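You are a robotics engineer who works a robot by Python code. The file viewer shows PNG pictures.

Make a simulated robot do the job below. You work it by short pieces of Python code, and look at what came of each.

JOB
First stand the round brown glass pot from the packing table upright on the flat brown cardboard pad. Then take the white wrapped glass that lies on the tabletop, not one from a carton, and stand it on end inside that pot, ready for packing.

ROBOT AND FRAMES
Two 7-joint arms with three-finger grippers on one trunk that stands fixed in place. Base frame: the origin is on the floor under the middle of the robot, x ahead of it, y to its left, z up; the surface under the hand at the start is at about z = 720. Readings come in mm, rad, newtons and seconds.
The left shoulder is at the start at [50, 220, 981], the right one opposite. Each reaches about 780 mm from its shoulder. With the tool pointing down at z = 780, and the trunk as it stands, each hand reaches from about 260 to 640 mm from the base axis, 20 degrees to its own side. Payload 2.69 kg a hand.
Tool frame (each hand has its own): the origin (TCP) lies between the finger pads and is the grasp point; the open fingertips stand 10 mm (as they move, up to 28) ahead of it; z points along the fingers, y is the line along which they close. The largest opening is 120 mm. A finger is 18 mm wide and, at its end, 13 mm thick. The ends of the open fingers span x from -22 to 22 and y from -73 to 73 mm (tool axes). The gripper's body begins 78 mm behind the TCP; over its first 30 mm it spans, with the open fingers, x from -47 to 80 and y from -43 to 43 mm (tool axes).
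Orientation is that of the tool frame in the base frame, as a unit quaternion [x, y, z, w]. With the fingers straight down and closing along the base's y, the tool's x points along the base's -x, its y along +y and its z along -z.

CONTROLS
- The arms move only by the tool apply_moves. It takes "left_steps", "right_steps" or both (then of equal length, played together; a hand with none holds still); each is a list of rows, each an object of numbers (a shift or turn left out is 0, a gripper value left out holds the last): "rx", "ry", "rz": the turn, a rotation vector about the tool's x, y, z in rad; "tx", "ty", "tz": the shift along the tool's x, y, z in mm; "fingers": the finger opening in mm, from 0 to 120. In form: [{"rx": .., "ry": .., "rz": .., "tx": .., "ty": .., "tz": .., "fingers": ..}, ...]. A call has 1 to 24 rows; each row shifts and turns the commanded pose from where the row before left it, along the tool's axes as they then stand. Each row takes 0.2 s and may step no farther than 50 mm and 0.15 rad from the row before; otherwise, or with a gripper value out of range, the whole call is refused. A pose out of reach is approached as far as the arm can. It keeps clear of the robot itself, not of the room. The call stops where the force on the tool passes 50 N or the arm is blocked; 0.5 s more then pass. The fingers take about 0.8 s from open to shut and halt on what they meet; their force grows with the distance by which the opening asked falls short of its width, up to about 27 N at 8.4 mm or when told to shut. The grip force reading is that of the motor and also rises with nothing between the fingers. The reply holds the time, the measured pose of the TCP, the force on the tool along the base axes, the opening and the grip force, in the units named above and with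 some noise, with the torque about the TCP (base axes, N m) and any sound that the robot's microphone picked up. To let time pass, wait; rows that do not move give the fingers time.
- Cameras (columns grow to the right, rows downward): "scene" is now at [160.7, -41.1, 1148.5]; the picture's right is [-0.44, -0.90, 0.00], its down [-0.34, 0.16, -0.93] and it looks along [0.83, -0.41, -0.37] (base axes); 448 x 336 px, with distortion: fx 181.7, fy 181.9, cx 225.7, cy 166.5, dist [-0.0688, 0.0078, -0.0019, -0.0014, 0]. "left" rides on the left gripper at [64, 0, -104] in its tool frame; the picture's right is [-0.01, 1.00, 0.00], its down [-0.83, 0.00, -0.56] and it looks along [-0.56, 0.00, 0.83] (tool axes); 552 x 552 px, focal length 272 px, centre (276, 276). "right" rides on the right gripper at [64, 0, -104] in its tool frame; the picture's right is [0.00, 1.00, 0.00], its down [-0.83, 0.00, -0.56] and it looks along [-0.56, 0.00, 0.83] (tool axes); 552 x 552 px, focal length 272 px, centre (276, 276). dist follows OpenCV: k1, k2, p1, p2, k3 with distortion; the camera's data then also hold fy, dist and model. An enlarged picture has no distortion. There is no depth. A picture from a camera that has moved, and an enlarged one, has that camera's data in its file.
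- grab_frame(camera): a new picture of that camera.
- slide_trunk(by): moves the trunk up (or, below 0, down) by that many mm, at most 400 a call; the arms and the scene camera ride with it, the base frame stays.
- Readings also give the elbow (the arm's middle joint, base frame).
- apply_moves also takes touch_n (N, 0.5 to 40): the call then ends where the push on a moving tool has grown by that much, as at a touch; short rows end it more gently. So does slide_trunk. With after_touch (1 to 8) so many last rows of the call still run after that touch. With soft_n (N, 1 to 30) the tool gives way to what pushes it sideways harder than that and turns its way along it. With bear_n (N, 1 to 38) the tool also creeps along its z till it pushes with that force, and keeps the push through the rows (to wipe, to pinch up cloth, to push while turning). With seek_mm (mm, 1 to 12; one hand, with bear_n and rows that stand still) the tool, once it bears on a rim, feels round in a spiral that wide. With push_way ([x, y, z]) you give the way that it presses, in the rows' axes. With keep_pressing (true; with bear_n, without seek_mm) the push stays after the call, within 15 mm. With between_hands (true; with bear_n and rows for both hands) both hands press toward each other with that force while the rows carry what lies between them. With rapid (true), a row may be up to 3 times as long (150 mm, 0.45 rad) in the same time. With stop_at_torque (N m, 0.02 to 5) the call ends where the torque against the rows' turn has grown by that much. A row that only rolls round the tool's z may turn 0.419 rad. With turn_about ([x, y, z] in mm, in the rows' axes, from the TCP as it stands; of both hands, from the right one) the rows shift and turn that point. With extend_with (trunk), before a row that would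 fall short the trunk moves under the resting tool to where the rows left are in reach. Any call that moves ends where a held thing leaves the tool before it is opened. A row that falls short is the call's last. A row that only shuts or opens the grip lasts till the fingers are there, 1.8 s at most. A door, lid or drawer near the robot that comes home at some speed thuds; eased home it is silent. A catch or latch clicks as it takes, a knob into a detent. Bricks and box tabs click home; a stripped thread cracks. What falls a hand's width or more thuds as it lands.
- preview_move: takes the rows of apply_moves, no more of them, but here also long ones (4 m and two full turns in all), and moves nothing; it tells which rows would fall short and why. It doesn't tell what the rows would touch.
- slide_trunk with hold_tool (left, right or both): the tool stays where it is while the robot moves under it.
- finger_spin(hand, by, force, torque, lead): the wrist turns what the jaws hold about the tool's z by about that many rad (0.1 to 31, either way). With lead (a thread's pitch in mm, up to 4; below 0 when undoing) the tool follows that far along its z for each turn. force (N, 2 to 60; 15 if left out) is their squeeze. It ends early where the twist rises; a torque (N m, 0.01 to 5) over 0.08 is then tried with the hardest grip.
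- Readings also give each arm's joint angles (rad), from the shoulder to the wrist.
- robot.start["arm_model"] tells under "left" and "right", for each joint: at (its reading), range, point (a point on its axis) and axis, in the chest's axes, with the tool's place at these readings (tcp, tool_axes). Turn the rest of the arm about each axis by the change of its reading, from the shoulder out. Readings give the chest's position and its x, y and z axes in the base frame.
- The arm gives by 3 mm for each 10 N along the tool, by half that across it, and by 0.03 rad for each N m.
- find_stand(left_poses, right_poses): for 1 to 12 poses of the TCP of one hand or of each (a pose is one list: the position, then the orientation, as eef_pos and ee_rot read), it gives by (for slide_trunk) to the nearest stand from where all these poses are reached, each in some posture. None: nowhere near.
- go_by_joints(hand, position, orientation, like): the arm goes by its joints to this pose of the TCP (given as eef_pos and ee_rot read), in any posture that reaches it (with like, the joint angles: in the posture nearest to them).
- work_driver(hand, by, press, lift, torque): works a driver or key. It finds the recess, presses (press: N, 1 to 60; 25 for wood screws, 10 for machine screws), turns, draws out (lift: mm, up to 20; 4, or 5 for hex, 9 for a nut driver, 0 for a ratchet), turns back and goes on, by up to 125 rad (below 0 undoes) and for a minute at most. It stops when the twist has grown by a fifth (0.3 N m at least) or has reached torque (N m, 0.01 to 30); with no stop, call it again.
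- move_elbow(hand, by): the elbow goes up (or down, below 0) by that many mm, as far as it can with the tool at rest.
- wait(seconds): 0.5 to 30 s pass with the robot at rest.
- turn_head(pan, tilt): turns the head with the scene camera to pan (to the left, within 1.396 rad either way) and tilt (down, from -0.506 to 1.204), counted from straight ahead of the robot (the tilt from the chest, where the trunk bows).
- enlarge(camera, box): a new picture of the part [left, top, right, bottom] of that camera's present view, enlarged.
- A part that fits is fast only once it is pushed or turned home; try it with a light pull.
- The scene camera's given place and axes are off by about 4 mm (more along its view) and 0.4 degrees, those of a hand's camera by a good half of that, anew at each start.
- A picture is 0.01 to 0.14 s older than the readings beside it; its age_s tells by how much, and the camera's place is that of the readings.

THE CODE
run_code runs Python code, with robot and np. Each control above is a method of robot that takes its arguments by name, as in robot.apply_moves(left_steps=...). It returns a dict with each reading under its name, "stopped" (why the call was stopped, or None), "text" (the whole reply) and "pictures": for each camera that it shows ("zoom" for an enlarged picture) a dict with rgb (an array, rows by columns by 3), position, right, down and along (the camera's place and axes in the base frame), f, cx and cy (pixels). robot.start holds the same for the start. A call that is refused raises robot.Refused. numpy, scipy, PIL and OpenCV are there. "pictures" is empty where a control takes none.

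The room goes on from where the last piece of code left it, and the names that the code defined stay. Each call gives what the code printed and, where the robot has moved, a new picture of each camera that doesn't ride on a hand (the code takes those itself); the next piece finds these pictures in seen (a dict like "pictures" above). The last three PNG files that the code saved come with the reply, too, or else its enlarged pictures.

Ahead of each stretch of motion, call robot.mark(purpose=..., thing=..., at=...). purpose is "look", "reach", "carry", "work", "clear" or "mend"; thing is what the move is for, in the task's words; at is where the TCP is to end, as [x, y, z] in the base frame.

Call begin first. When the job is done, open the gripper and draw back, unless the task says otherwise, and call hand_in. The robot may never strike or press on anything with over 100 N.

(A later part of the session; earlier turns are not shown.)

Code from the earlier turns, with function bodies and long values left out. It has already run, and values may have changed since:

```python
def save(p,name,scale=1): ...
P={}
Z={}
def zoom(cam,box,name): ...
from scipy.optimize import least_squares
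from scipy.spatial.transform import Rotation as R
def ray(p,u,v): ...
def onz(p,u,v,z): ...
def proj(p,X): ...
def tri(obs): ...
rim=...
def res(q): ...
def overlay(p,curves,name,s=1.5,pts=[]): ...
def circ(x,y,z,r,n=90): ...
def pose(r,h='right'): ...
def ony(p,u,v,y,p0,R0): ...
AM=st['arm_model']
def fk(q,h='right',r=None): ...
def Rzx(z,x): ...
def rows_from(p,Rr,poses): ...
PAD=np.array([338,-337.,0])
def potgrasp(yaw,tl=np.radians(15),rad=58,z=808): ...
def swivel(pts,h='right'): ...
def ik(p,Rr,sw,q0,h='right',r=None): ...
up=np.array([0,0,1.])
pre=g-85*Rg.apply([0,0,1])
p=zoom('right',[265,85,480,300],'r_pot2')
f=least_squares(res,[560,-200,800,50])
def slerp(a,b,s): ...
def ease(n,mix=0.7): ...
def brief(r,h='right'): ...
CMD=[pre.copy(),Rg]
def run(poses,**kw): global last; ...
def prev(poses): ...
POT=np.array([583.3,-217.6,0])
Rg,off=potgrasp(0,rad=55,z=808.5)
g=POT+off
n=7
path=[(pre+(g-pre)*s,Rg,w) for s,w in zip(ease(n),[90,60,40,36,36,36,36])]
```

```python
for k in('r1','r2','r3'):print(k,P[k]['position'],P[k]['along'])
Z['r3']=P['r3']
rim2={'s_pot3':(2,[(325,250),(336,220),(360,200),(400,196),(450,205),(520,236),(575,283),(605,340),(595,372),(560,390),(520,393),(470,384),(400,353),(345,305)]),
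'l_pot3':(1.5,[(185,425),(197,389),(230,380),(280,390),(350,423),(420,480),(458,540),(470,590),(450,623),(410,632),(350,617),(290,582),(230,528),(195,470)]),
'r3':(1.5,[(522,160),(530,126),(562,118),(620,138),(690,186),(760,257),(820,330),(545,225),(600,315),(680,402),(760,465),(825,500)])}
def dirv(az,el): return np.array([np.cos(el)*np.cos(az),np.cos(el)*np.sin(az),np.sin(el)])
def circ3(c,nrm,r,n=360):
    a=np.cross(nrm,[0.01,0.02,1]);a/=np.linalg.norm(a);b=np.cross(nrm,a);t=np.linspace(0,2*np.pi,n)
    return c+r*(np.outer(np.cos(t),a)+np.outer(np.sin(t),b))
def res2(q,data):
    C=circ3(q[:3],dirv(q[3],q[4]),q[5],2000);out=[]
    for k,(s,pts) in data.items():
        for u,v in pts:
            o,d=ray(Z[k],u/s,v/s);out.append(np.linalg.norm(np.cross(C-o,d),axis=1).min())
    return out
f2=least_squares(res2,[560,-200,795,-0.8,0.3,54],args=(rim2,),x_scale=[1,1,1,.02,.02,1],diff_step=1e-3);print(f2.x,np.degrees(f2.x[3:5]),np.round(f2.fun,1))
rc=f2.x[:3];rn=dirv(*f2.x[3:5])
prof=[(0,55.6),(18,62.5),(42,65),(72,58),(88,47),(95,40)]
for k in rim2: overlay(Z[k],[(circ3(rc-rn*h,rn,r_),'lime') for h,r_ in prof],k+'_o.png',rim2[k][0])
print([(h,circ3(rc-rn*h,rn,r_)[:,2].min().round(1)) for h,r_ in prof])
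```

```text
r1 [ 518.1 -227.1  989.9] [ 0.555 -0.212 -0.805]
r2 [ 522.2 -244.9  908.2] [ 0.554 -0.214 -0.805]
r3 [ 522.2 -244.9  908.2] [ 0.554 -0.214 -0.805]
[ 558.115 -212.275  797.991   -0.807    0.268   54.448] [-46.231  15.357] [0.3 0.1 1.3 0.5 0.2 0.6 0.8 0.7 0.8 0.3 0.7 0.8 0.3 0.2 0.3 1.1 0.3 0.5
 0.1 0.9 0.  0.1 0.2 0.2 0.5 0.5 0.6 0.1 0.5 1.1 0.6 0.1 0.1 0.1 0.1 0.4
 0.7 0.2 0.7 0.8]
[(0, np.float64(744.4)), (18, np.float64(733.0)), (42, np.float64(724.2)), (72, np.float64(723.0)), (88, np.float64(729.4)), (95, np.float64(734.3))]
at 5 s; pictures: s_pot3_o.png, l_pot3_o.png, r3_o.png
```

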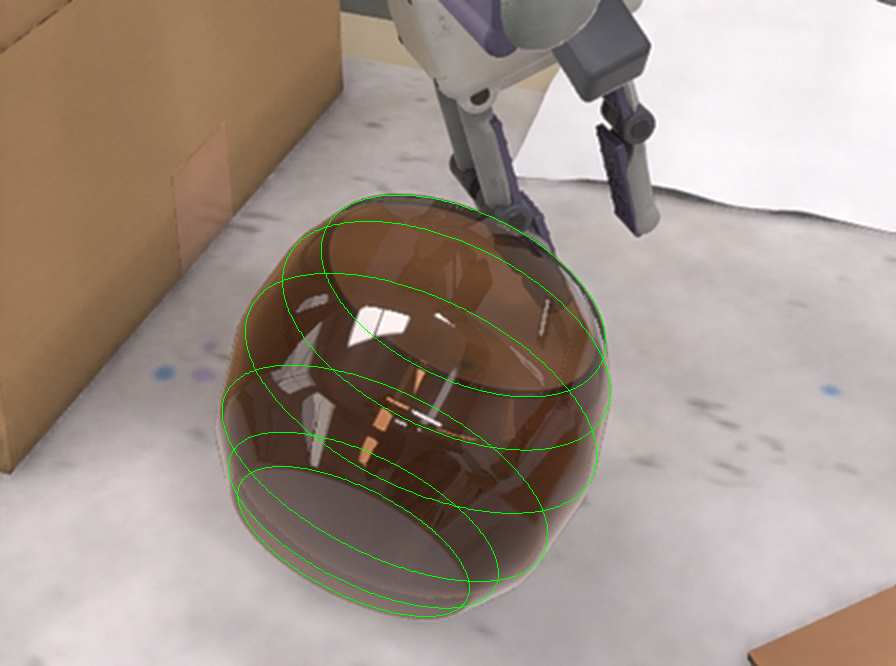

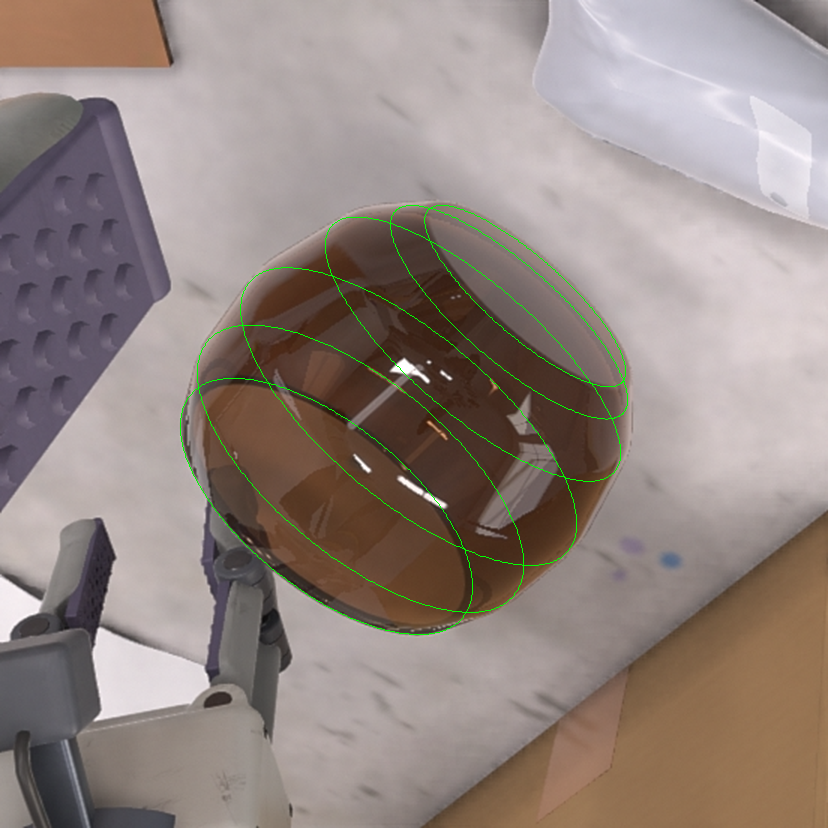

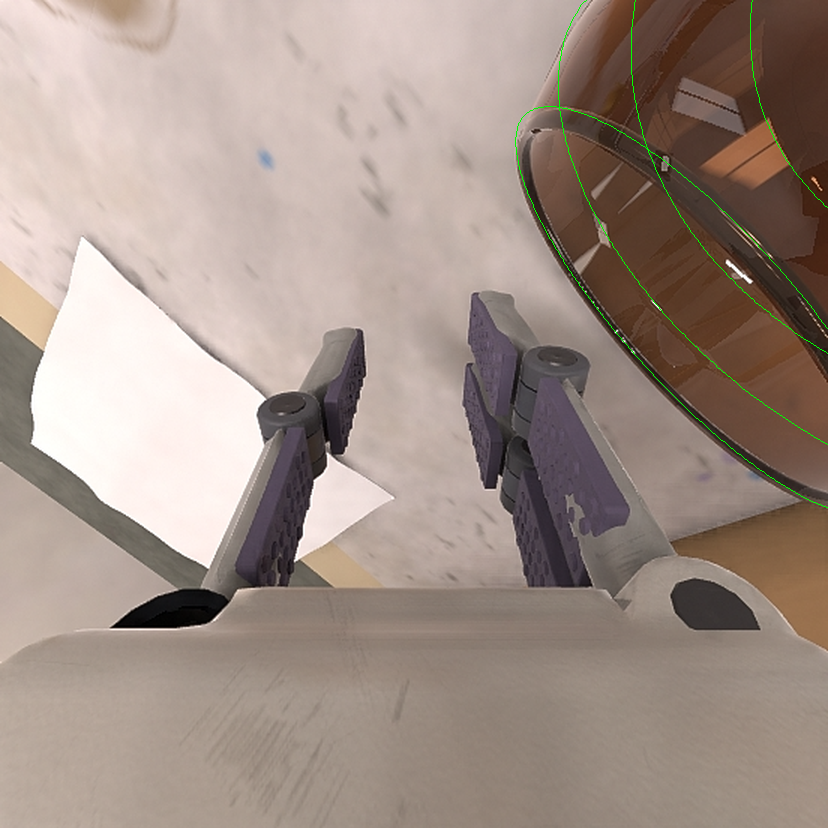

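```python
print([{k:round(v,2) for k,v in x.items()} for x in rows_from(pre,Rg,path)])
e1=np.cross(rn,up);e1/=np.linalg.norm(e1);e2=np.cross(e1,rn);print(e1,e2)
def pinch(phi,sig,pair_in=True,tl=15,h=6,rad=55):
    # phi: 0 near side, 90 top
    phi,sig,tl=np.radians([phi,sig,tl]);er=np.cos(phi)*e1+np.sin(phi)*e2;et=np.sin(phi)*e1-np.cos(phi)*e2
    m=-rn*np.cos(tl)+er*np.sin(tl);nrm=er*np.cos(tl)+rn*np.sin(tl)
    z=m*np.cos(sig)+et*np.sin(sig);y=-nrm if pair_in else nrm
    return rc-rn*h+er*rad,R.from_matrix(np.c_[np.cross(y,z),y,z])
for phi in (0,-30,30,90):
    for sig in (0,15,30,40,50,60):
        pp,RR=pinch(phi,sig);z=RR.apply([0,0,1]);W=pp-220*z
        r=robot.find_stand(right_poses=[list(pp)+list(RR.as_quat()),list(pp-45*z)+list(RR.as_quat())])
        print(phi,sig,pp.round(),z.round(2),'x',RR.apply([1,0,0]).round(2),W.round(),np.linalg.norm(W-[50,-220,981]).round(),r['text'])
```

```text
[{'tx': -0.19, 'ty': 0.18, 'tz': 6.85, 'rx': 0.0, 'ry': 0.0, 'rz': 0.0, 'fingers': 90.0}, {'tx': -0.33, 'ty': 0.31, 'tz': 11.99, 'rx': 0.0, 'ry': 0.0, 'rz': 0.0, 'fingers': 60.0}, {'tx': -0.41, 'ty': 0.39, 'tz': 15.07, 'rx': 0.0, 'ry': 0.0, 'rz': 0.0, 'fingers': 40.0}, {'tx': -0.44, 'ty': 0.42, 'tz': 16.09, 'rx': 0.0, 'ry': 0.0, 'rz': 0.0, 'fingers': 36.0}, {'tx': -0.41, 'ty': 0.39, 'tz': 15.07, 'rx': 0.0, 'ry': 0.0, 'rz': 0.0, 'fingers': 36.0}, {'tx': -0.33, 'ty': 0.31, 'tz': 11.99, 'rx': 0.0, 'ry': 0.0, 'rz': 0.0, 'fingers': 36.0}, {'tx': -0.19, 'ty': 0.18, 'tz': 6.85, 'rx': 0.0, 'ry': 0.0, 'rz': 0.0, 'fingers': 36.0}]
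[-0.722 -0.692  0.   ] [-0.183  0.191  0.964]
0 0 [ 514. -246.  796.] [-0.83  0.49 -0.26] x [-0.18  0.19  0.96] [ 697. -355.  853.] 673.0 by: None
0 15 [ 514. -246.  796.] [-0.76  0.43 -0.5 ] x [-0.39  0.31  0.87] [ 681. -340.  906.] 646.0 by: None
0 30 [ 514. -246.  796.] [-0.63  0.33 -0.7 ] x [-0.57  0.41  0.71] [ 653. -319.  951.] 611.0 by: None
0 40 [ 514. -246.  796.] [-0.52  0.26 -0.82] x [-0.67  0.46  0.57] [ 629. -302.  976.] 584.0 by: None
0 50 [ 514. -246.  796.] [-0.39  0.17 -0.9 ] x [-0.75  0.5   0.42] [ 601. -284.  995.] 555.0 by: None
0 60 [ 514. -246.  796.] [-0.26  0.08 -0.96] x [-0.81  0.52  0.26] [ 571. -264. 1008.] 523.0 by: None
-30 0 [ 525. -246.  770.] [-0.78  0.49 -0.38] x [-0.52 -0.18  0.84] [ 697. -355.  854.] 673.0 by: None
-30 15 [ 525. -246.  770.] [-0.62  0.52 -0.58] x [-0.7  -0.05  0.71] [ 661. -361.  898.] 633.0 by: None
-30 30 [ 525. -246.  770.] [-0.42  0.52 -0.75] x [-0.84  0.09  0.53] [ 617. -360.  934.] 586.0 by: None
-30 40 [ 525. -246.  770.] [-0.27  0.49 -0.83] x [-0.9   0.18  0.4 ] [ 583. -355.  952.] 551.0 by: None
-30 50 [ 525. -246.  770.] [-0.1   0.45 -0.88] x [-0.93  0.26  0.25] [ 548. -346.  964.] 514.0 by: -100.0
-30 60 [ 525. -246.  770.] [ 0.06  0.4  -0.91] x [-0.94  0.34  0.09] [ 512. -335.  971.] 476.0 by: -100.0
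30 0 [ 515. -236.  823.] [-0.83  0.54 -0.13] x [0.2  0.51 0.84] [ 697. -355.  852.] 674.0 by: None
30 15 [ 515. -236.  823.] [-0.85  0.39 -0.34] x [-0.02  0.63  0.77] [ 703. -322.  898.] 666.0 by: None
30 30 [ 515. -236.  823.] [-0.82  0.21 -0.53] x [-0.24  0.71  0.66] [ 695. -283.  940.] 649.0 by: None
30 40 [ 515. -236.  823.] [-0.77  0.09 -0.64] x [-0.38  0.74  0.56] [ 683. -255.  963.] 634.0 by: None
30 50 [ 515. -236.  823.] [-0.69 -0.04 -0.72] x [-0.51  0.74  0.44] [ 666. -226.  982.] 616.0 by: None
30 60 [ 515. -236.  823.] [-0.59 -0.17 -0.79] x [-0.62  0.73  0.3 ] [ 645. -198.  996.] 595.0 by: None
90 0 [ 544. -198.  849.] [-0.69  0.72 -0.01] x [0.72 0.69 0.  ] [ 696. -356.  851.] 673.0 by: None
90 15 [ 544. -198.  849.] [-0.86  0.52 -0.01] x [ 0.52  0.86 -0.  ] [ 732. -312.  851.] 700.0 by: None
90 30 [ 544. -198.  849.] [-0.96  0.28 -0.01] x [ 0.28  0.96 -0.  ] [ 755. -259.  851.] 718.0 by: None
90 40 [ 544. -198.  849.] [-0.99  0.11 -0.  ] x [ 0.11  0.99 -0.  ] [ 763. -221.  850.] 725.0 by: None
90 50 [ 544. -198.  849.] [-1.   -0.07 -0.  ] x [-0.07  1.   -0.  ] [ 764. -183.  850.] 726.0 by: None
90 60 [ 544. -198.  849.] [-0.97 -0.24 -0.  ] x [-0.24  0.97 -0.01] [ 758. -145.  850.] 724.0 by: None
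at 5 s; pictures: scene
```

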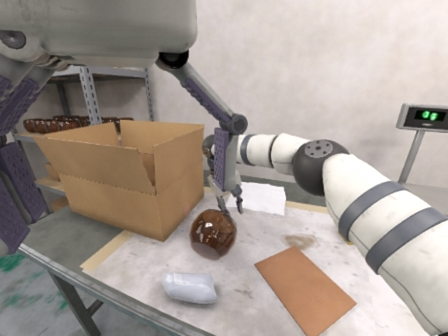

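```python
pc,Rc=pose(last)
print('single',[ony(P['r3'],u/1.5,v/1.5,-18.25,pc,Rc) for u,v in [(363,329),(366,376),(343,452),(335,398)]])
print('pair1',[ony(P['r3'],u/1.5,v/1.5,18.25,pc,Rc) for u,v in [(471,293),(468,346),(492,412),(500,350)]])
print('pair2',[ony(P['r3'],u/1.5,v/1.5,18.25,pc,Rc) for u,v in [(466,364),(464,405),(484,487),(489,445)]])
def box(x0,x1,y0,y1,z0,z1,d=3):
    g=np.stack(np.meshgrid(*[np.linspace(a,b,max(2,int(abs(b-a)/d)+1)) for a,b in((x0,x1),(y0,y1),(z0,z1))],indexing='ij'),-1)
    m=np.ones(g.shape[:3],bool);m[1:-1,1:-1,1:-1]=False;return g[m]
def ztip(w): return -29+np.sqrt(57**2-(w/2+10-29)**2)
def finger(xc,sg,w):
    zt=ztip(w);d=box(xc-9,xc+9,w/2,w/2+14,zt-46,zt)
    K=np.array([w/2+10,zt-51]);B=np.array([29,-80.]);pts=[]
    for s in np.linspace(0,1,10):
        c=K+(B-K)*s
        for t in np.linspace(0,2*np.pi,10,endpoint=False):
            for x in(-9,0,9):pts.append([xc+x,c[0]+9*np.cos(t),c[1]+9*np.sin(t)])
    return d*[1,sg,1],np.array(pts)*[1,sg,1]
BODY=np.vstack([box(-47,47,-43,43,-150,-78,7),box(47,82,-22,22,-125,-85,7)])
import functools
@functools.lru_cache(None)
def grip(w):
    s=finger(0,-1,w);a=finger(13,1,w);b=finger(-13,1,w)
    return dict(s=s[0],a=a[0],b=b[0],rest=np.vstack([s[1],a[1],b[1],BODY]))
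profo=np.array([(0,55.6),(18,62.5),(42,65),(72,58),(88,47),(95,40),(95,0)],float)
mid=np.array([(1.5,54.4),(18,61),(42,63.5),(72,56.5),(87,46),(93,39),(93,0)],float)
def sdist(X,c,nv):
    d=X-c;h=-(d@nv);rr=np.linalg.norm(d+np.outer(h,nv),axis=1);Q=np.c_[h,rr];best=np.full(len(X),1e9);sg=np.zeros(len(X))
    for a,b in zip(mid[:-1],mid[1:]):
        t=np.clip((Q-a)@(b-a)/((b-a)@(b-a)),0,1);v=Q-a-np.outer(t,b-a);dd=np.linalg.norm(v,axis=1);m=dd<best;best[m]=dd[m];sg[m]=np.sign(v[m]@np.array([-(b-a)[1],(b-a)[0]]))
    return best-1.5,sg,h
def clear(p,Rr,w,c=None,nv=None):
    c=rc if c is None else c;nv=rn if nv is None else nv
    return {k:round(float(sdist(p+Rr.apply(v),c,nv)[0].min()),1) for k,v in grip(w).items()}
qc=np.array(last['right_joint angles'])
def reach(p,Rr,qs=None,r=None):
    lo,hi=np.array(AM['right']['range']).T;best=None
    for q7 in (0,2.5,-2.5):
        qq=np.array([2.4,0.1,0.2,0.9,-0.3,-1.6,q7])
        def f(q):
            a,b,pts=fk(q,'right',r);return np.r_[(a-p)/100,(b.inv()*Rr).as_rotvec()*2,0.01*q[5]]
        s=least_squares(f,qq,bounds=(lo,hi),max_nfev=40);e=np.abs(s.fun[:6]).max()
        if best is None or e<best[1]:best=(s.x,e)
        if e<.003:break
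    return best
for phi in (0,-20,-35,-50):
    for sig in (40,50,60):
        pp,RR=pinch(phi,sig);q,e=reach(pp,RR);z=RR.apply([0,0,1])
        print(phi,sig,pp.round(),z.round(2),q.round(2),round(e,3))
```

```text
single [array([  5.8, -18.2,  38.5]), array([-13.6, -18.3,  38.1]), array([ -5.3, -18.2, -19.2]), array([ 12.6, -18.2, -21. ])]
pair1 [array([24. , 18.2, 23.6]), array([ 7.6, 18.2, 20.2]), array([ 12.4,  18.2, -26.3]), array([ 27.6,  18.2, -25.9])]
pair2 [array([ 0.5, 18.2, 21.2]), array([-13.7,  18.2,  17.5]), array([ -8.7,  18.2, -28.6]), array([  4. ,  18.2, -27.7])]
0 40 [ 514. -246.  796.] [-0.52  0.26 -0.82] [ 2.12  0.16  0.1   0.2   0.09 -2.    0.49] 0.116
0 50 [ 514. -246.  796.] [-0.39  0.17 -0.9 ] [ 2.3   0.15  0.1   0.53  0.   -1.75  0.49] 0.0
0 60 [ 514. -246.  796.] [-0.26  0.08 -0.96] [ 2.53  0.1   0.01  0.95  0.   -1.4   0.49] 0.0
-20 40 [ 520. -247.  778.] [-0.35  0.41 -0.84] [ 2.18  0.28  0.32  0.41  0.   -1.77  0.24] 0.0
-20 50 [ 520. -247.  778.] [-0.2   0.36 -0.91] [ 2.47  0.33  0.21  0.94  0.   -1.34  0.25] 0.0
-20 60 [ 520. -247.  778.] [-0.04  0.29 -0.96] [ 2.64  0.32  0.13  1.25  0.   -1.03  0.26] 0.0
-35 40 [ 527. -245.  766.] [-0.23  0.54 -0.81] [ 2.25  0.41  0.42  0.66  0.   -1.54  0.04] 0.0
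-35 50 [ 527. -245.  766.] [-0.06  0.5  -0.86] [ 2.47  0.48  0.32  1.07  0.   -1.17  0.04] 0.0
-35 60 [ 527. -245.  766.] [ 0.1   0.46 -0.88] [ 2.62  0.51  0.24  1.35  0.   -0.85  0.04] 0.0
-50 40 [ 536. -241.  756.] [-0.13  0.66 -0.74] [ 2.2   0.51  0.56  0.72  0.   -1.44 -0.18] 0.0
-50 50 [ 536. -241.  756.] [ 0.05  0.65 -0.76] [ 2.39  0.63  0.48  1.1   0.   -1.08 -0.18] 0.0
-50 60 [ 536. -241.  756.] [ 0.22  0.61 -0.76] [ 2.52  0.72  0.42  1.37  0.   -0.76 -0.2 ] 0.0
at 5 s; pictures: none, as the robot has not moved
```

```python
def sided(p,Rr,w,key):
    X=p+Rr.apply(grip(w)[key]);d,sg,h=sdist(X,rc,rn);i=d.argmin();return d[i],grip(w)[key][i],h[i]
out=[]
for pair_in in (True,False):
  for phi in (-15,-25,-35,-45):
    for sig in (32,40,48):
      for h0 in (7,):
        pp,RR=pinch(phi,sig,pair_in,h=h0,rad=54);z=RR.apply([0,0,1]);y=RR.apply([0,1,0])
        ds=sided(pp,RR,24,'s');da=sided(pp,RR,24,'a');db=sided(pp,RR,24,'b')
        dp=min(da[0],db[0]);pp=pp+y*(ds[0]-dp)/2;weff=24-ds[0]-dp
        q,e=reach(pp,RR);q2,e2_=reach(pp-55*z,RR)
        cl=min(min(clear(pp-t*z,RR,44).values()) for t in range(0,60,6))
        zmin=min((pp+RR.apply(v))[:,2].min() for v in grip(44).values())
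        print(pair_in,phi,sig,pp.round(),'weff %.1f'%weff,'gaps',np.round([ds[0],da[0],db[0]],1),'h',np.round([ds[2],da[2],db[2]]),'rest',clear(pp,RR,int(weff))['rest'],'cl',cl,'zmin',zmin.round(),q.round(2),round(e,3),round(e2_,3))
```

```text
True -15 32 [ 519. -245.  783.] weff 13.8 gaps [6.6 4.2 3.5] h [16.  6. 21.] rest -0.1 cl 8.6 zmin 750.0 [ 2.07  0.16 -0.49  0.2   0.81 -2.    0.23] 0.143 0.302
True -15 40 [ 519. -244.  783.] weff 14.8 gaps [6.6 4.7 2.6] h [16. 10. 17.] rest -1.1 cl 4.3 zmin 749.0 [ 2.08  0.14 -0.48  0.2   0.77 -1.94  0.23] 0.012 0.142
True -15 48 [ 520. -244.  783.] weff 16.0 gaps [6.6 5.4 1.4] h [16. 14. 12.] rest -1.4 cl -0.5 zmin 748.0 [ 2.4   0.27  0.2   0.79  0.   -1.49  0.32] 0.0 0.0
True -25 32 [ 523. -244.  775.] weff 13.8 gaps [6.6 4.2 3.5] h [16.  6. 21.] rest -0.1 cl 8.6 zmin 737.0 [ 2.05  0.18 -0.51  0.2   0.9  -1.96  0.09] 0.097 0.236
True -25 40 [ 523. -244.  775.] weff 14.8 gaps [6.6 4.7 2.6] h [16. 10. 17.] rest -1.1 cl 4.3 zmin 736.0 [ 2.23  0.32  0.35  0.54  0.   -1.67  0.18] 0.0 0.072
True -25 48 [ 523. -243.  775.] weff 16.0 gaps [6.6 5.4 1.4] h [16. 14. 12.] rest -1.4 cl -0.5 zmin 736.0 [ 2.44  0.37  0.26  0.93  0.   -1.34  0.19] 0.0 0.0
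True -35 32 [ 528. -243.  767.] weff 13.8 gaps [6.6 4.2 3.5] h [16.  6. 21.] rest -0.1 cl 8.6 zmin 725.0 [ 2.03  0.22 -0.39  0.2   0.87 -1.91 -0.04] 0.067 0.194
True -35 40 [ 528. -242.  767.] weff 14.8 gaps [6.6 4.7 2.6] h [16. 10. 17.] rest -1.1 cl 4.3 zmin 725.0 [ 2.25  0.41  0.42  0.67  0.   -1.53  0.05] 0.0 0.02
True -35 48 [ 528. -242.  767.] weff 16.0 gaps [6.6 5.4 1.4] h [16. 14. 12.] rest -1.4 cl -0.5 zmin 725.0 [ 2.44  0.47  0.34  1.01  0.   -1.23  0.05] 0.0 0.0
True -45 32 [ 533. -240.  760.] weff 13.8 gaps [6.6 4.2 3.5] h [16.  6. 21.] rest -0.1 cl 8.6 zmin 716.0 [ 2.01  0.26 -0.25  0.2   0.81 -1.86 -0.18] 0.05 0.164
True -45 40 [ 533. -240.  760.] weff 14.8 gaps [6.6 4.7 2.6] h [16. 10. 17.] rest -1.1 cl 4.3 zmin 716.0 [ 2.23  0.48  0.51  0.72  0.   -1.45 -0.1 ] 0.0 0.0
True -45 48 [ 533. -239.  761.] weff 16.0 gaps [6.6 5.4 1.4] h [16. 14. 12.] rest -1.4 cl -0.5 zmin 716.0 [ 2.4   0.56  0.44  1.04  0.   -1.16 -0.1 ] 0.0 0.0
False -15 32 [ 518. -247.  783.] weff 9.1 gaps [8.3 7.6 6.6] h [28. 14. 15.] rest 6.0 cl 16.2 zmin 741.0 [ 2.07  0.25  0.45  0.2  -0.09 -1.97 -2.82] 0.139 0.299
False -15 40 [ 518. -247.  783.] weff 9.7 gaps [7.7 8.  6.6] h [25. 10. 15.] rest 4.0 cl 14.9 zmin 742.0 [ 2.09  0.24  0.42  0.21 -0.11 -1.91 -2.82] 0.009 0.139
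False -15 48 [ 518. -246.  783.] weff 10.1 gaps [7.2 8.2 6.7] h [21.  5. 17.] rest 2.0 cl 10.7 zmin 743.0 [ 2.35  0.4   0.56  0.8  -0.35 -1.52 -2.68] 0.0 0.0
False -25 32 [ 522. -246.  774.] weff 9.1 gaps [8.3 7.6 6.6] h [28. 14. 15.] rest 6.0 cl 16.2 zmin 729.0 [ 2.02  0.31  0.86  0.2  -0.41 -1.93 -2.92] 0.094 0.234
False -25 40 [ 522. -246.  774.] weff 9.7 gaps [7.7 8.  6.6] h [25. 10. 15.] rest 4.0 cl 14.9 zmin 729.0 [ 2.2   0.39  0.6   0.55 -0.23 -1.67 -2.89] 0.0 0.069
False -25 48 [ 522. -246.  774.] weff 10.1 gaps [7.2 8.2 6.7] h [21.  5. 17.] rest 2.0 cl 10.7 zmin 730.0 [ 2.34  0.54  0.71  0.93 -0.45 -1.39 -2.75] 0.0 0.0
False -35 32 [ 527. -245.  766.] weff 9.1 gaps [8.3 7.6 6.6] h [28. 14. 15.] rest 6.0 cl 16.2 zmin 718.0 [ 1.93  0.36  1.61  0.2  -1.04 -1.92 -3.  ] 0.066 0.193
False -35 40 [ 527. -244.  766.] weff 9.7 gaps [7.7 8.  6.6] h [25. 10. 15.] rest 4.0 cl 14.9 zmin 719.0 [ 2.2   0.49  0.72  0.67 -0.28 -1.55 -3.  ] 0.0 0.019
False -35 48 [ 527. -244.  766.] weff 10.1 gaps [7.2 8.2 6.7] h [21.  5. 17.] rest 2.0 cl 10.7 zmin 720.0 [ 2.36  0.59  0.63  1.01 -0.3  -1.25 -2.95] 0.0 0.0
False -45 32 [ 533. -242.  759.] weff 9.1 gaps [8.3 7.6 6.6] h [28. 14. 15.] rest 6.0 cl 16.2 zmin 710.0 [ 2.    0.24 -0.43  0.2   0.99 -1.87  2.95] 0.05 0.164
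False -45 40 [ 533. -242.  759.] weff 9.7 gaps [7.7 8.  6.6] h [25. 10. 15.] rest 4.0 cl 14.9 zmin 711.0 [ 2.01  0.63  1.29  0.72 -0.68 -1.54 -3.  ] 0.0 0.0
False -45 48 [ 533. -241.  759.] weff 10.1 gaps [7.2 8.2 6.7] h [21.  5. 17.] rest 2.0 cl 10.7 zmin 713.0 [ 2.22  0.74  0.94  1.04 -0.48 -1.22 -3.  ] 0.0 0.0
at 5 s; pictures: none, as the robot has not moved
```

```python
def solve_pinch(phi,sig,h0,pair_in=True,tl=15):
    pp,RR=pinch(phi,sig,pair_in,tl=tl,h=h0,rad=54);y=RR.apply([0,1,0])
    ds=sided(pp,RR,24,'s');da=sided(pp,RR,24,'a');db=sided(pp,RR,24,'b');dp=min(da[0],db[0])
    return pp+y*(ds[0]-dp)/2,RR,24-ds[0]-dp
# best-seated orientation: the one with the least closed width
def seat(pp,RR):
    def ev(a):
        R2=RR*R.from_rotvec([a[0],0,a[1]]);ds=sided(pp,R2,30,'s')[0];dp=min(sided(pp,R2,30,'a')[0],sided(pp,R2,30,'b')[0]);return 30-ds-dp,R2,pp+R2.apply([0,1,0])*(ds-dp)/2
    best=min(((ev((a,b)),a,b) for a in np.arange(-.2,.21,.025) for b in np.arange(-.2,.21,.025)),key=lambda t:t[0][0]+4*(t[1]**2+t[2]**2))
    return best
for phi,sig,h0 in((-28,43,4),(-30,40,4),(-22,45,3),(-30,43,1)):
    pp,RR,we=solve_pinch(phi,sig,h0);(w2,R2,p2),a,b=seat(pp,RR)
    print(phi,sig,h0,'weff',round(we,1),round(w2,1),np.degrees([a,b]).round(1),p2.round(1),R2.apply([0,0,1]).round(2),clear(p2,R2,int(w2)+1))
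    z=R2.apply([0,0,1]);print('   reach',reach(p2,R2),reach(p2-50*z,R2))
    for w in (40,50,60):
        print('   ',w,[min(clear(p2-t*z,R2,w).values()) for t in range(0,60,8)],min((p2+R2.apply(v))[:,2].min() for v in grip(w).values()).round())
```

```text
-28 43 4 weff 15.6 13.8 [ 2.9 -7.2] [ 527.  -243.8  774. ] [-0.25  0.42 -0.87] {'s': 0.1, 'a': 1.0, 'b': 2.0, 'rest': -1.3}
   reach (array([ 2.32 ,  0.333,  0.3  ,  0.706,  0.001, -1.519,  0.025]), np.float64(0.0001847877216689548)) (array([ 2.198,  0.294,  0.332,  0.275,  0.007, -1.828,  0.024]), np.float64(0.0010169833098779392))
    40 [1.3, 1.6, 1.5, 1.4, 1.3, 1.5, 1.3, 1.3] 734.0
    50 [1.0, 0.7, 1.0, 1.1, 0.6, 1.2, 1.3, 1.4] 733.0
    60 [0.7, -0.2, -0.3, 0.6, -0.6, 0.2, 0.6, 0.2] 731.0
-30 40 4 weff 15.1 13.5 [ 4.3 -7.2] [ 527.8 -243.6  772.4] [-0.29  0.43 -0.86] {'s': 0.3, 'a': 1.1, 'b': 1.7, 'rest': -0.3}
   reach (array([ 2.237,  0.309,  0.328,  0.552,  0.002, -1.631, -0.004]), np.float64(0.0002502101954735321)) (array([ 2.151,  0.202, -0.494,  0.203,  0.821, -1.908, -0.088]), np.float64(0.052172653448270705))
    40 [3.6, 3.4, 3.6, 3.3, 3.3, 3.2, 3.4, 3.2] 732.0
    50 [3.1, 2.9, 3.1, 3.1, 2.8, 3.5, 3.5, 3.6] 731.0
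    60 [2.6, 2.0, 1.9, 2.0, 1.5, 2.4, 2.6, 2.4] 729.0
-22 45 3 weff 15.9 14.0 [ 2.9 -7.2] [ 525.4 -244.7  779. ] [-0.27  0.36 -0.89] {'s': -0.0, 'a': 1.2, 'b': 1.7, 'rest': -1.4}
   reach (array([ 2.338,  0.287,  0.244,  0.699,  0.001, -1.54 ,  0.105]), np.float64(0.00018670625579469952)) (array([ 2.191,  0.202, -0.177,  0.211,  0.445, -1.887,  0.054]), np.float64(0.005404499831990091))
    40 [0.4, 0.5, 0.9, 0.6, 0.8, 0.9, 0.7, 1.0] 741.0
    50 [0.3, -0.4, -0.1, 0.5, -0.4, 0.2, 0.6, 0.3] 740.0
    60 [-0.2, -1.0, -1.3, 0.2, -0.8, -0.4, -0.4, -0.8] 739.0
-30 43 1 weff 15.8 13.9 [ 2.9 -7.2] [ 530.3 -244.6  773.8] [-0.23  0.44 -0.87] {'s': 0.0, 'a': 0.9, 'b': 1.8, 'rest': -0.6}
   reach (array([ 2.312,  0.346,  0.318,  0.697,  0.001, -1.512, -0.002]), np.float64(0.00018667008072405792)) (array([ 2.194,  0.306,  0.35 ,  0.272,  0.008, -1.818, -0.002]), np.float64(0.0010505124393963656))
    40 [3.4, 3.5, 3.4, 3.2, 3.3, 3.3, 3.2, 3.4] 733.0
    50 [2.8, 3.1, 2.9, 2.2, 2.9, 3.2, 3.3, 3.2] 732.0
    60 [2.0, 2.0, 2.1, 1.2, 1.4, 2.3, 2.1, 2.2] 730.0
at 5 s; pictures: none, as the robot has not moved
```

```python
pp,RR,we=solve_pinch(-30,41,2.5);(w2,RG,PG),a,b=seat(pp,RR)
print(PG,RG.as_matrix().T,w2,RG.inv().apply(CMD[0]-PG))
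PRE=PG+RG.apply([-24,0,-30]);RPRE=RG*R.from_rotvec([0,-0.08,0])
print(PRE,np.linalg.norm(PRE-220*RPRE.apply([0,0,1])-[50,-220,981]),np.linalg.norm(PG-220*RG.apply([0,0,1])-[50,-220,981]))
path1=[(CMD[0]+(PRE-CMD[0])*s,slerp(CMD[1],RPRE,s),44) for s in ease(8)]
path2=[(PRE+(PG-PRE)*s,slerp(RPRE,RG,s),44) for s in ease(8,.3)]
for p_,R_,w in path1+path2: print(p_.round(),clear(p_,R_,w))
prev(path1+path2)
# pot in the tool frame, righting
Rup=R.from_rotvec(e1*np.arccos(rn[2]));print(Rup.apply(rn))
cT=RG.inv().apply(rc-47*rn-PG)
for yaw in (0,-20,-40,-60):
    RF=R.from_euler('z',yaw,degrees=True)*Rup*RG
    c0=rc-47*rn;c1=PAD+[0,0,723+48]
    seq=[(PG+[-15,0,20],RG)]
    for s in (.25,.5,.75,1):
        Rs=slerp(RG,RF,s);seq.append((c0+(c1-c0)*s+[0,0,30]-Rs.apply(cT),Rs))
    seq.append((c1-RF.apply(cT),RF))
    print(yaw,seq[-1][0].round(),RF.apply([0,0,1]).round(2),'W',(seq[-1][0]-220*RF.apply([0,0,1])).round());prev(path1+path2+seq)
```

```text
[ 529.072 -244.017  773.126] [[-0.94   0.077  0.332]
 [ 0.208  0.902  0.378]
 [-0.27   0.424 -0.864]] 13.811455533344997 [-41.448  -1.146 -57.357]
[ 559.742 -258.606  791.084] 567.6668975248107 551.4588881735643
[ 582. -272.  807.] {'s': 66.4, 'a': 23.1, 'b': 37.4, 'rest': 22.9}
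[ 579. -270.  805.] {'s': 60.3, 'a': 22.4, 'b': 34.2, 'rest': 23.9}
[ 575. -268.  803.] {'s': 52.5, 'a': 20.7, 'b': 31.1, 'rest': 24.7}
[ 572. -266.  800.] {'s': 43.9, 'a': 19.1, 'b': 29.3, 'rest': 25.1}
[ 568. -263.  797.] {'s': 35.4, 'a': 20.1, 'b': 28.5, 'rest': 25.1}
[ 564. -261.  794.] {'s': 27.9, 'a': 22.4, 'b': 26.7, 'rest': 24.9}
[ 561. -260.  792.] {'s': 22.4, 'a': 24.7, 'b': 25.9, 'rest': 24.9}
[ 560. -259.  791.] {'s': 19.3, 'a': 26.1, 'b': 25.4, 'rest': 24.6}
[ 557. -257.  789.] {'s': 17.4, 'a': 24.4, 'b': 22.8, 'rest': 22.4}
[ 553. -255.  787.] {'s': 15.9, 'a': 21.5, 'b': 19.2, 'rest': 19.6}
[ 549. -253.  785.] {'s': 15.4, 'a': 18.2, 'b': 15.6, 'rest': 16.9}
[ 544. -251.  782.] {'s': 15.1, 'a': 15.3, 'b': 12.9, 'rest': 13.6}
[ 540. -249.  780.] {'s': 15.1, 'a': 13.3, 'b': 11.9, 'rest': 10.9}
[ 536. -247.  777.] {'s': 15.1, 'a': 12.7, 'b': 12.5, 'rest': 7.9}
[ 532. -245.  775.] {'s': 15.1, 'a': 13.2, 'b': 12.9, 'rest': 5.9}
[ 529. -244.  773.] {'s': 15.1, 'a': 13.6, 'b': 13.3, 'rest': 3.5}
every row is in reach
[-0.  0.  1.]
0 [ 324. -385.  814.] [ 0.56 -0.44 -0.7 ] W [ 202. -288.  969.]
right hand would fall short: row 21, 22 (row 21: joint 4 at its end (1 is at the shoulder); short by 40.0 mm and 0.209 rad; the last pose is in reach with the trunk moved by -200.0 mm; with extend_with the robot looks for a place from which the rows are in reach)
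-20 [ 309. -377.  814.] [ 0.37 -0.6  -0.7 ] W [ 227. -244.  969.]
right hand would fall short: row 21, 22 (row 21: joint 4 at its end (1 is at the shoulder); short by 35.0 mm and 0.175 rad; the last pose is in reach with the trunk moved by -200.0 mm; with extend_with the robot looks for a place from which the rows are in reach)
-40 [ 297. -364.  814.] [ 0.14 -0.69 -0.7 ] W [ 265. -212.  969.]
right hand would fall short: row 21, 22 (row 21: joint 4, 6 at its end (1 is at the shoulder); short by 11.0 mm and 0.052 rad; the last pose is in reach with the trunk moved by 50.0 mm; with extend_with the robot looks for a place from which the rows are in reach)
-60 [ 290. -349.  814.] [-0.1 -0.7 -0.7] W [ 312. -194.  969.]
every row is in reach
at 5 s; pictures: scene
```

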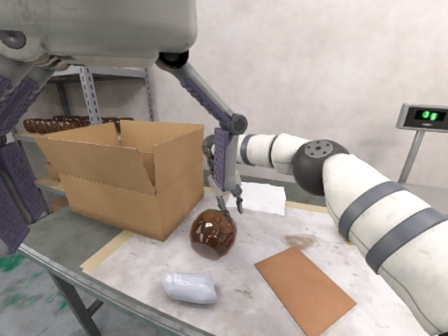

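```python
PRE=PG+RG.apply([-20,0,-24]);RPRE=RG*R.from_rotvec([0,-0.11,0]);print(np.linalg.norm(PRE-220*RPRE.apply([0,0,1])-[50,-220,981]))
path1=[(CMD[0]+(PRE-CMD[0])*s,slerp(CMD[1],RPRE,s),44) for s in ease(10,.6)]
print([min(clear(*x).values()) for x in path1])
robot.mark(purpose='mend',thing='round brown glass pot, tipped on its side',at=PG.tolist())
r=run(path1)
P['r4']=Z['r4']=robot.grab_frame(camera='right')['pictures']['right']
overlay(P['r4'],[(circ3(rc,rn,54.4),'lime')],'r4.png',2,[(PG,'red')])
p=zoom('scene',[165,185,270,265],'s_pot4');overlay(p,[(circ3(rc,rn,54.4),'lime')],'s_pot4.png',2,[(PG,'red')])
```

```text
555.4031015445464
[22.4, 21.6, 20.4, 17.8, 16.6, 17.5, 19.7, 20.4, 18.7, 16.6]
stopped None t 7.8 {'eef_pos': [554.1, -256.6, 786.7], 'ee_rot': [0.085, 0.969, 0.205, -0.104], 'contact_force': [0.4, -0.6, 0.1], 'ft_torque': [0.01, 0.0, 0.0], 'width': 44.2, 'gripper_force': 0.1, 'joint angles': [2.105, 0.466, 1.23, 0.513, -0.834, -1.66, 0.201], 'elbow': [320.3, -327.1, 995.1], "joints allow a turn about the tool's z of": [2.793, -3.142]} [31.6, 0.6, 989.3]
  > right joints allow a turn about the tool's z of: [2.793, -3.142]
s_pot4 (333, 448, 3) {'position': array([ 160.8,  -41.2, 1148.5]), 'right': array([-0.438, -0.899,  0.   ]), 'down': array([-0.335,  0.163, -0.928]), 'along': array([ 0.834, -0.406, -0.373]), 'f': 727.9, 'cx': 257.4, 'cy': -74.2, 'age_s': 0.066}
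at 8 s; pictures: scene, r4.png, s_pot4.png
```

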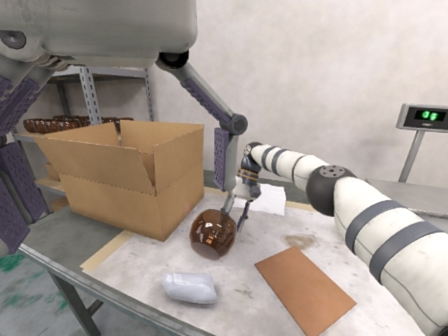

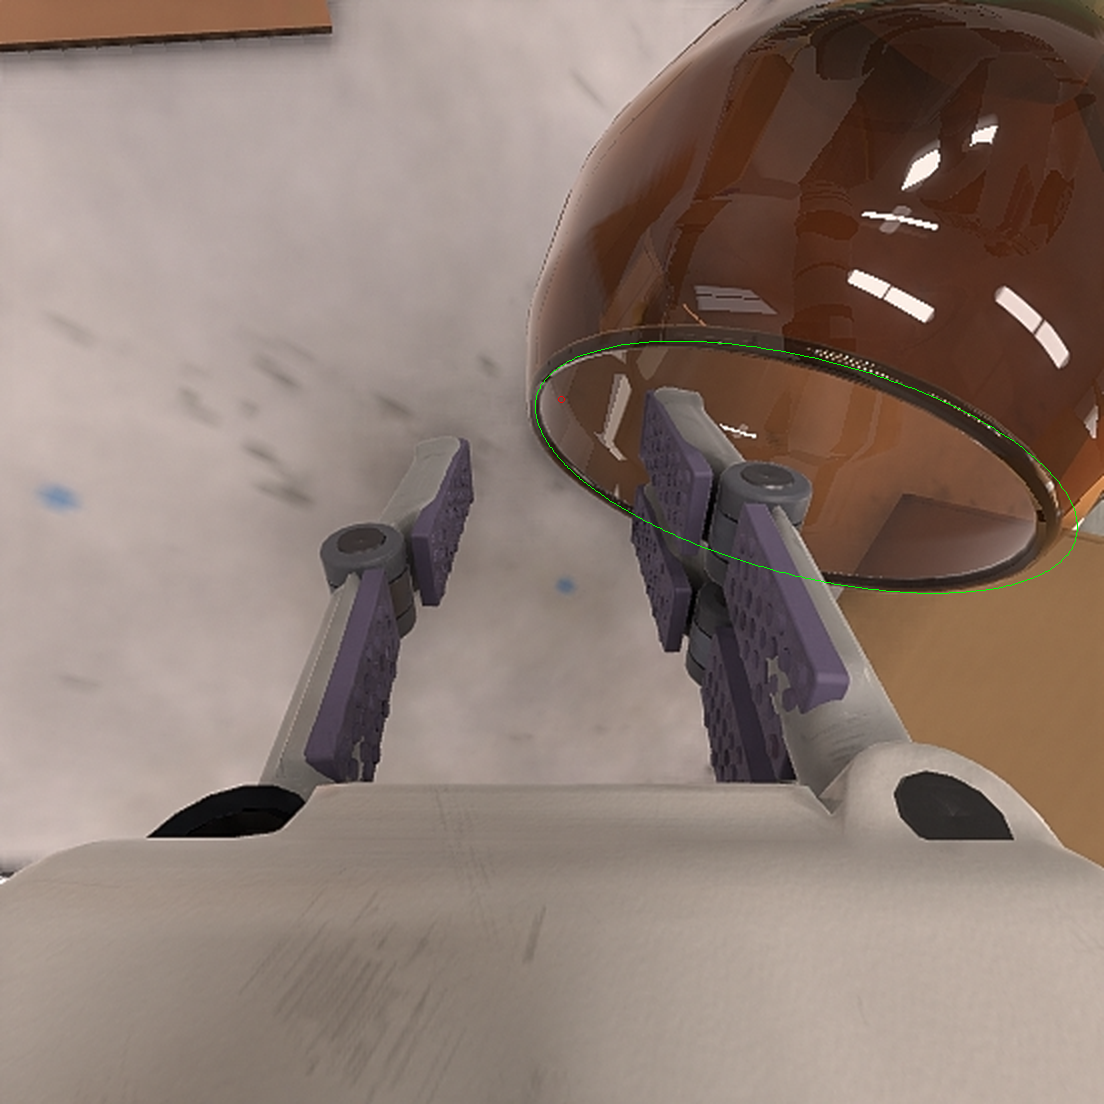

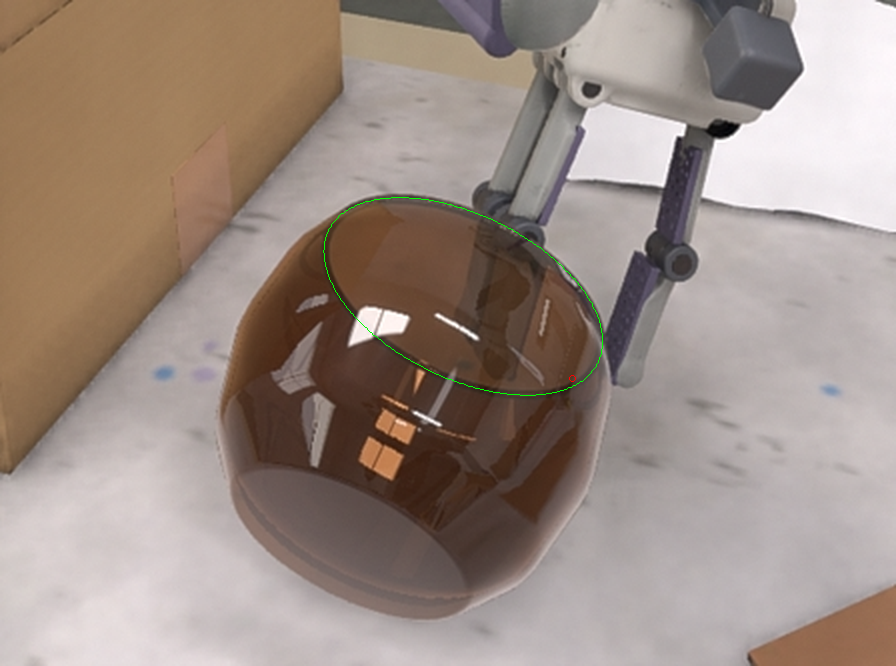

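```python
rim2['r4']=(2,[(535,405),(550,367),(600,343),(680,334),(760,342),(840,360),(920,388),(990,432),(1035,478),(1047,520),(1025,558),(970,579),(900,585),(840,580),(600,502),(555,460)])
f2=least_squares(res2,f2.x,args=(rim2,),x_scale=[1,1,1,.02,.02,1],diff_step=1e-4);print(f2.x,np.degrees(f2.x[3:5]),np.abs(f2.fun).max())
rn=dirv(*f2.x[3:5]);rc=f2.x[:3]+rn*1.0
e1=np.cross(rn,up);e1/=np.linalg.norm(e1);e2=np.cross(e1,rn)
pp,RR,we=solve_pinch(-30,41,3.5);(w2,RG,PG),a,b=seat(pp,RR);print(PG,w2,clear(PG,RG,44),clear(PG,RG,14),min((PG+RG.apply(v))[:,2].min() for v in grip(44).values()))
path2=[(CMD[0]+(PG-CMD[0])*s,slerp(CMD[1],RG,s),44) for s in ease(6,.3)]
r=run(path2,touch_n=3)
P['r5']=Z['r5']=robot.grab_frame(camera='right')['pictures']['right']
overlay(P['r5'],[(circ3(rc-rn,rn,54.4),'lime')],'r5.png',2,[(PG,'red')])
```

```text
[ 557.868 -212.693  797.423   -0.802    0.273   54.284] [-45.951  15.619] 2.9829734648658675
[ 528.925 -245.037  772.399] 13.781588571965266 {'s': 15.1, 'a': 13.6, 'b': 13.3, 'rest': 2.9} {'s': 0.1, 'a': 1.2, 'b': 1.7, 'rest': -0.5} 731.7242769387491
stopped None t 9.5 {'eef_pos': [529.7, -243.3, 773.8], 'ee_rot': [0.072, 0.963, 0.207, -0.156], 'contact_force': [-0.6, 1.0, 0.3], 'ft_torque': [-0.05, -0.01, 0.01], 'width': 44.2, 'gripper_force': 0.0, 'joint angles': [2.061, 0.492, 1.299, 0.6, -0.874, -1.709, 0.246], 'elbow': [321.2, -336.2, 984.8], "joints allow a turn about the tool's z of": [2.793, -3.316]} [31.7, 0.7, 989.4]
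  > right joints allow a turn about the tool's z of: [2.793, -3.316]
at 10 s; pictures: scene, r5.png
```

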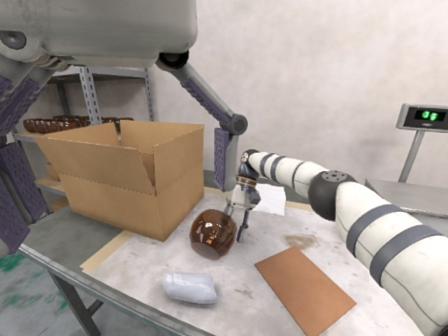

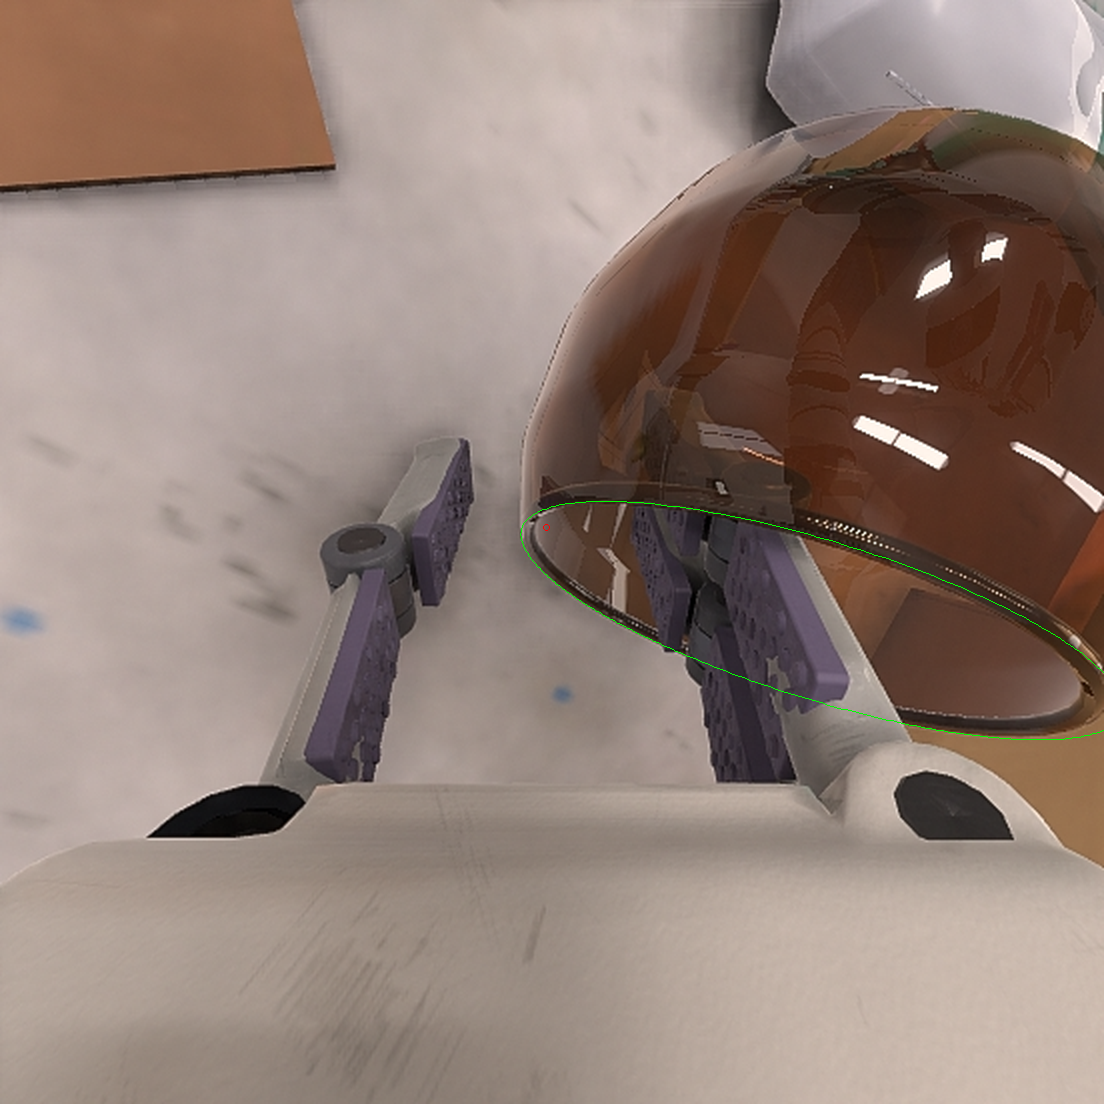

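```python
r=run([(CMD[0],CMD[1],22),(CMD[0],CMD[1],0),(CMD[0],CMD[1],0)])
P['r6']=Z['r6']=robot.grab_frame(camera='right')['pictures']['right']
overlay(P['r6'],[(circ3(rc-rn,rn,54.4),'lime')],'r6.png',2,[(PG,'red')])
p=zoom('scene',[165,185,270,265],'s_pot6');overlay(p,[(circ3(rc-rn,rn,54.4),'lime')],'s_pot6.png',2,[(PG,'red')])
p=zoom('left',[125,225,265,365],'l_pot6');overlay(p,[(circ3(rc-rn,rn,54.4),'lime')],'l_pot6.png',1.5,[(PG,'red')])
```

```text
stopped None t 11.1 {'eef_pos': [530.5, -244.6, 771.4], 'ee_rot': [0.072, 0.964, 0.206, -0.155], 'contact_force': [-0.2, 0.0, 0.3], 'mean force': [0.13, 0.13, 0.0], 'ft_torque': [-0.2, -0.03, -0.01], 'width': 12.3, 'gripper_force': 27.2, 'joint angles': [2.061, 0.49, 1.297, 0.6, -0.878, -1.705, 0.248], 'elbow': [322.3, -332.8, 986.4], "joints allow a turn about the tool's z of": [2.793, -3.316]} [31.7, 0.6, 989.4]
  > right joints allow a turn about the tool's z of: [2.793, -3.316]
s_pot6 (333, 448, 3) {'position': array([ 160.9,  -41.2, 1148.6]), 'right': array([-0.438, -0.899,  0.   ]), 'down': array([-0.335,  0.163, -0.928]), 'along': array([ 0.834, -0.406, -0.373]), 'f': 727.9, 'cx': 257.4, 'cy': -74.2, 'age_s': 0.067}
l_pot6 (552, 552, 3) {'position': array([ 215.2,  -30.6, 1193.1]), 'right': array([0.004, 1.   , 0.   ]), 'down': array([ 0.83 , -0.003,  0.558]), 'along': array([ 0.558, -0.002, -0.83 ]), 'f': 1072.7, 'cx': 595.4, 'cy': 201.1, 'age_s': 0.08}
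at 11 s; pictures: scene, r6.png, s_pot6.png, l_pot6.png
```

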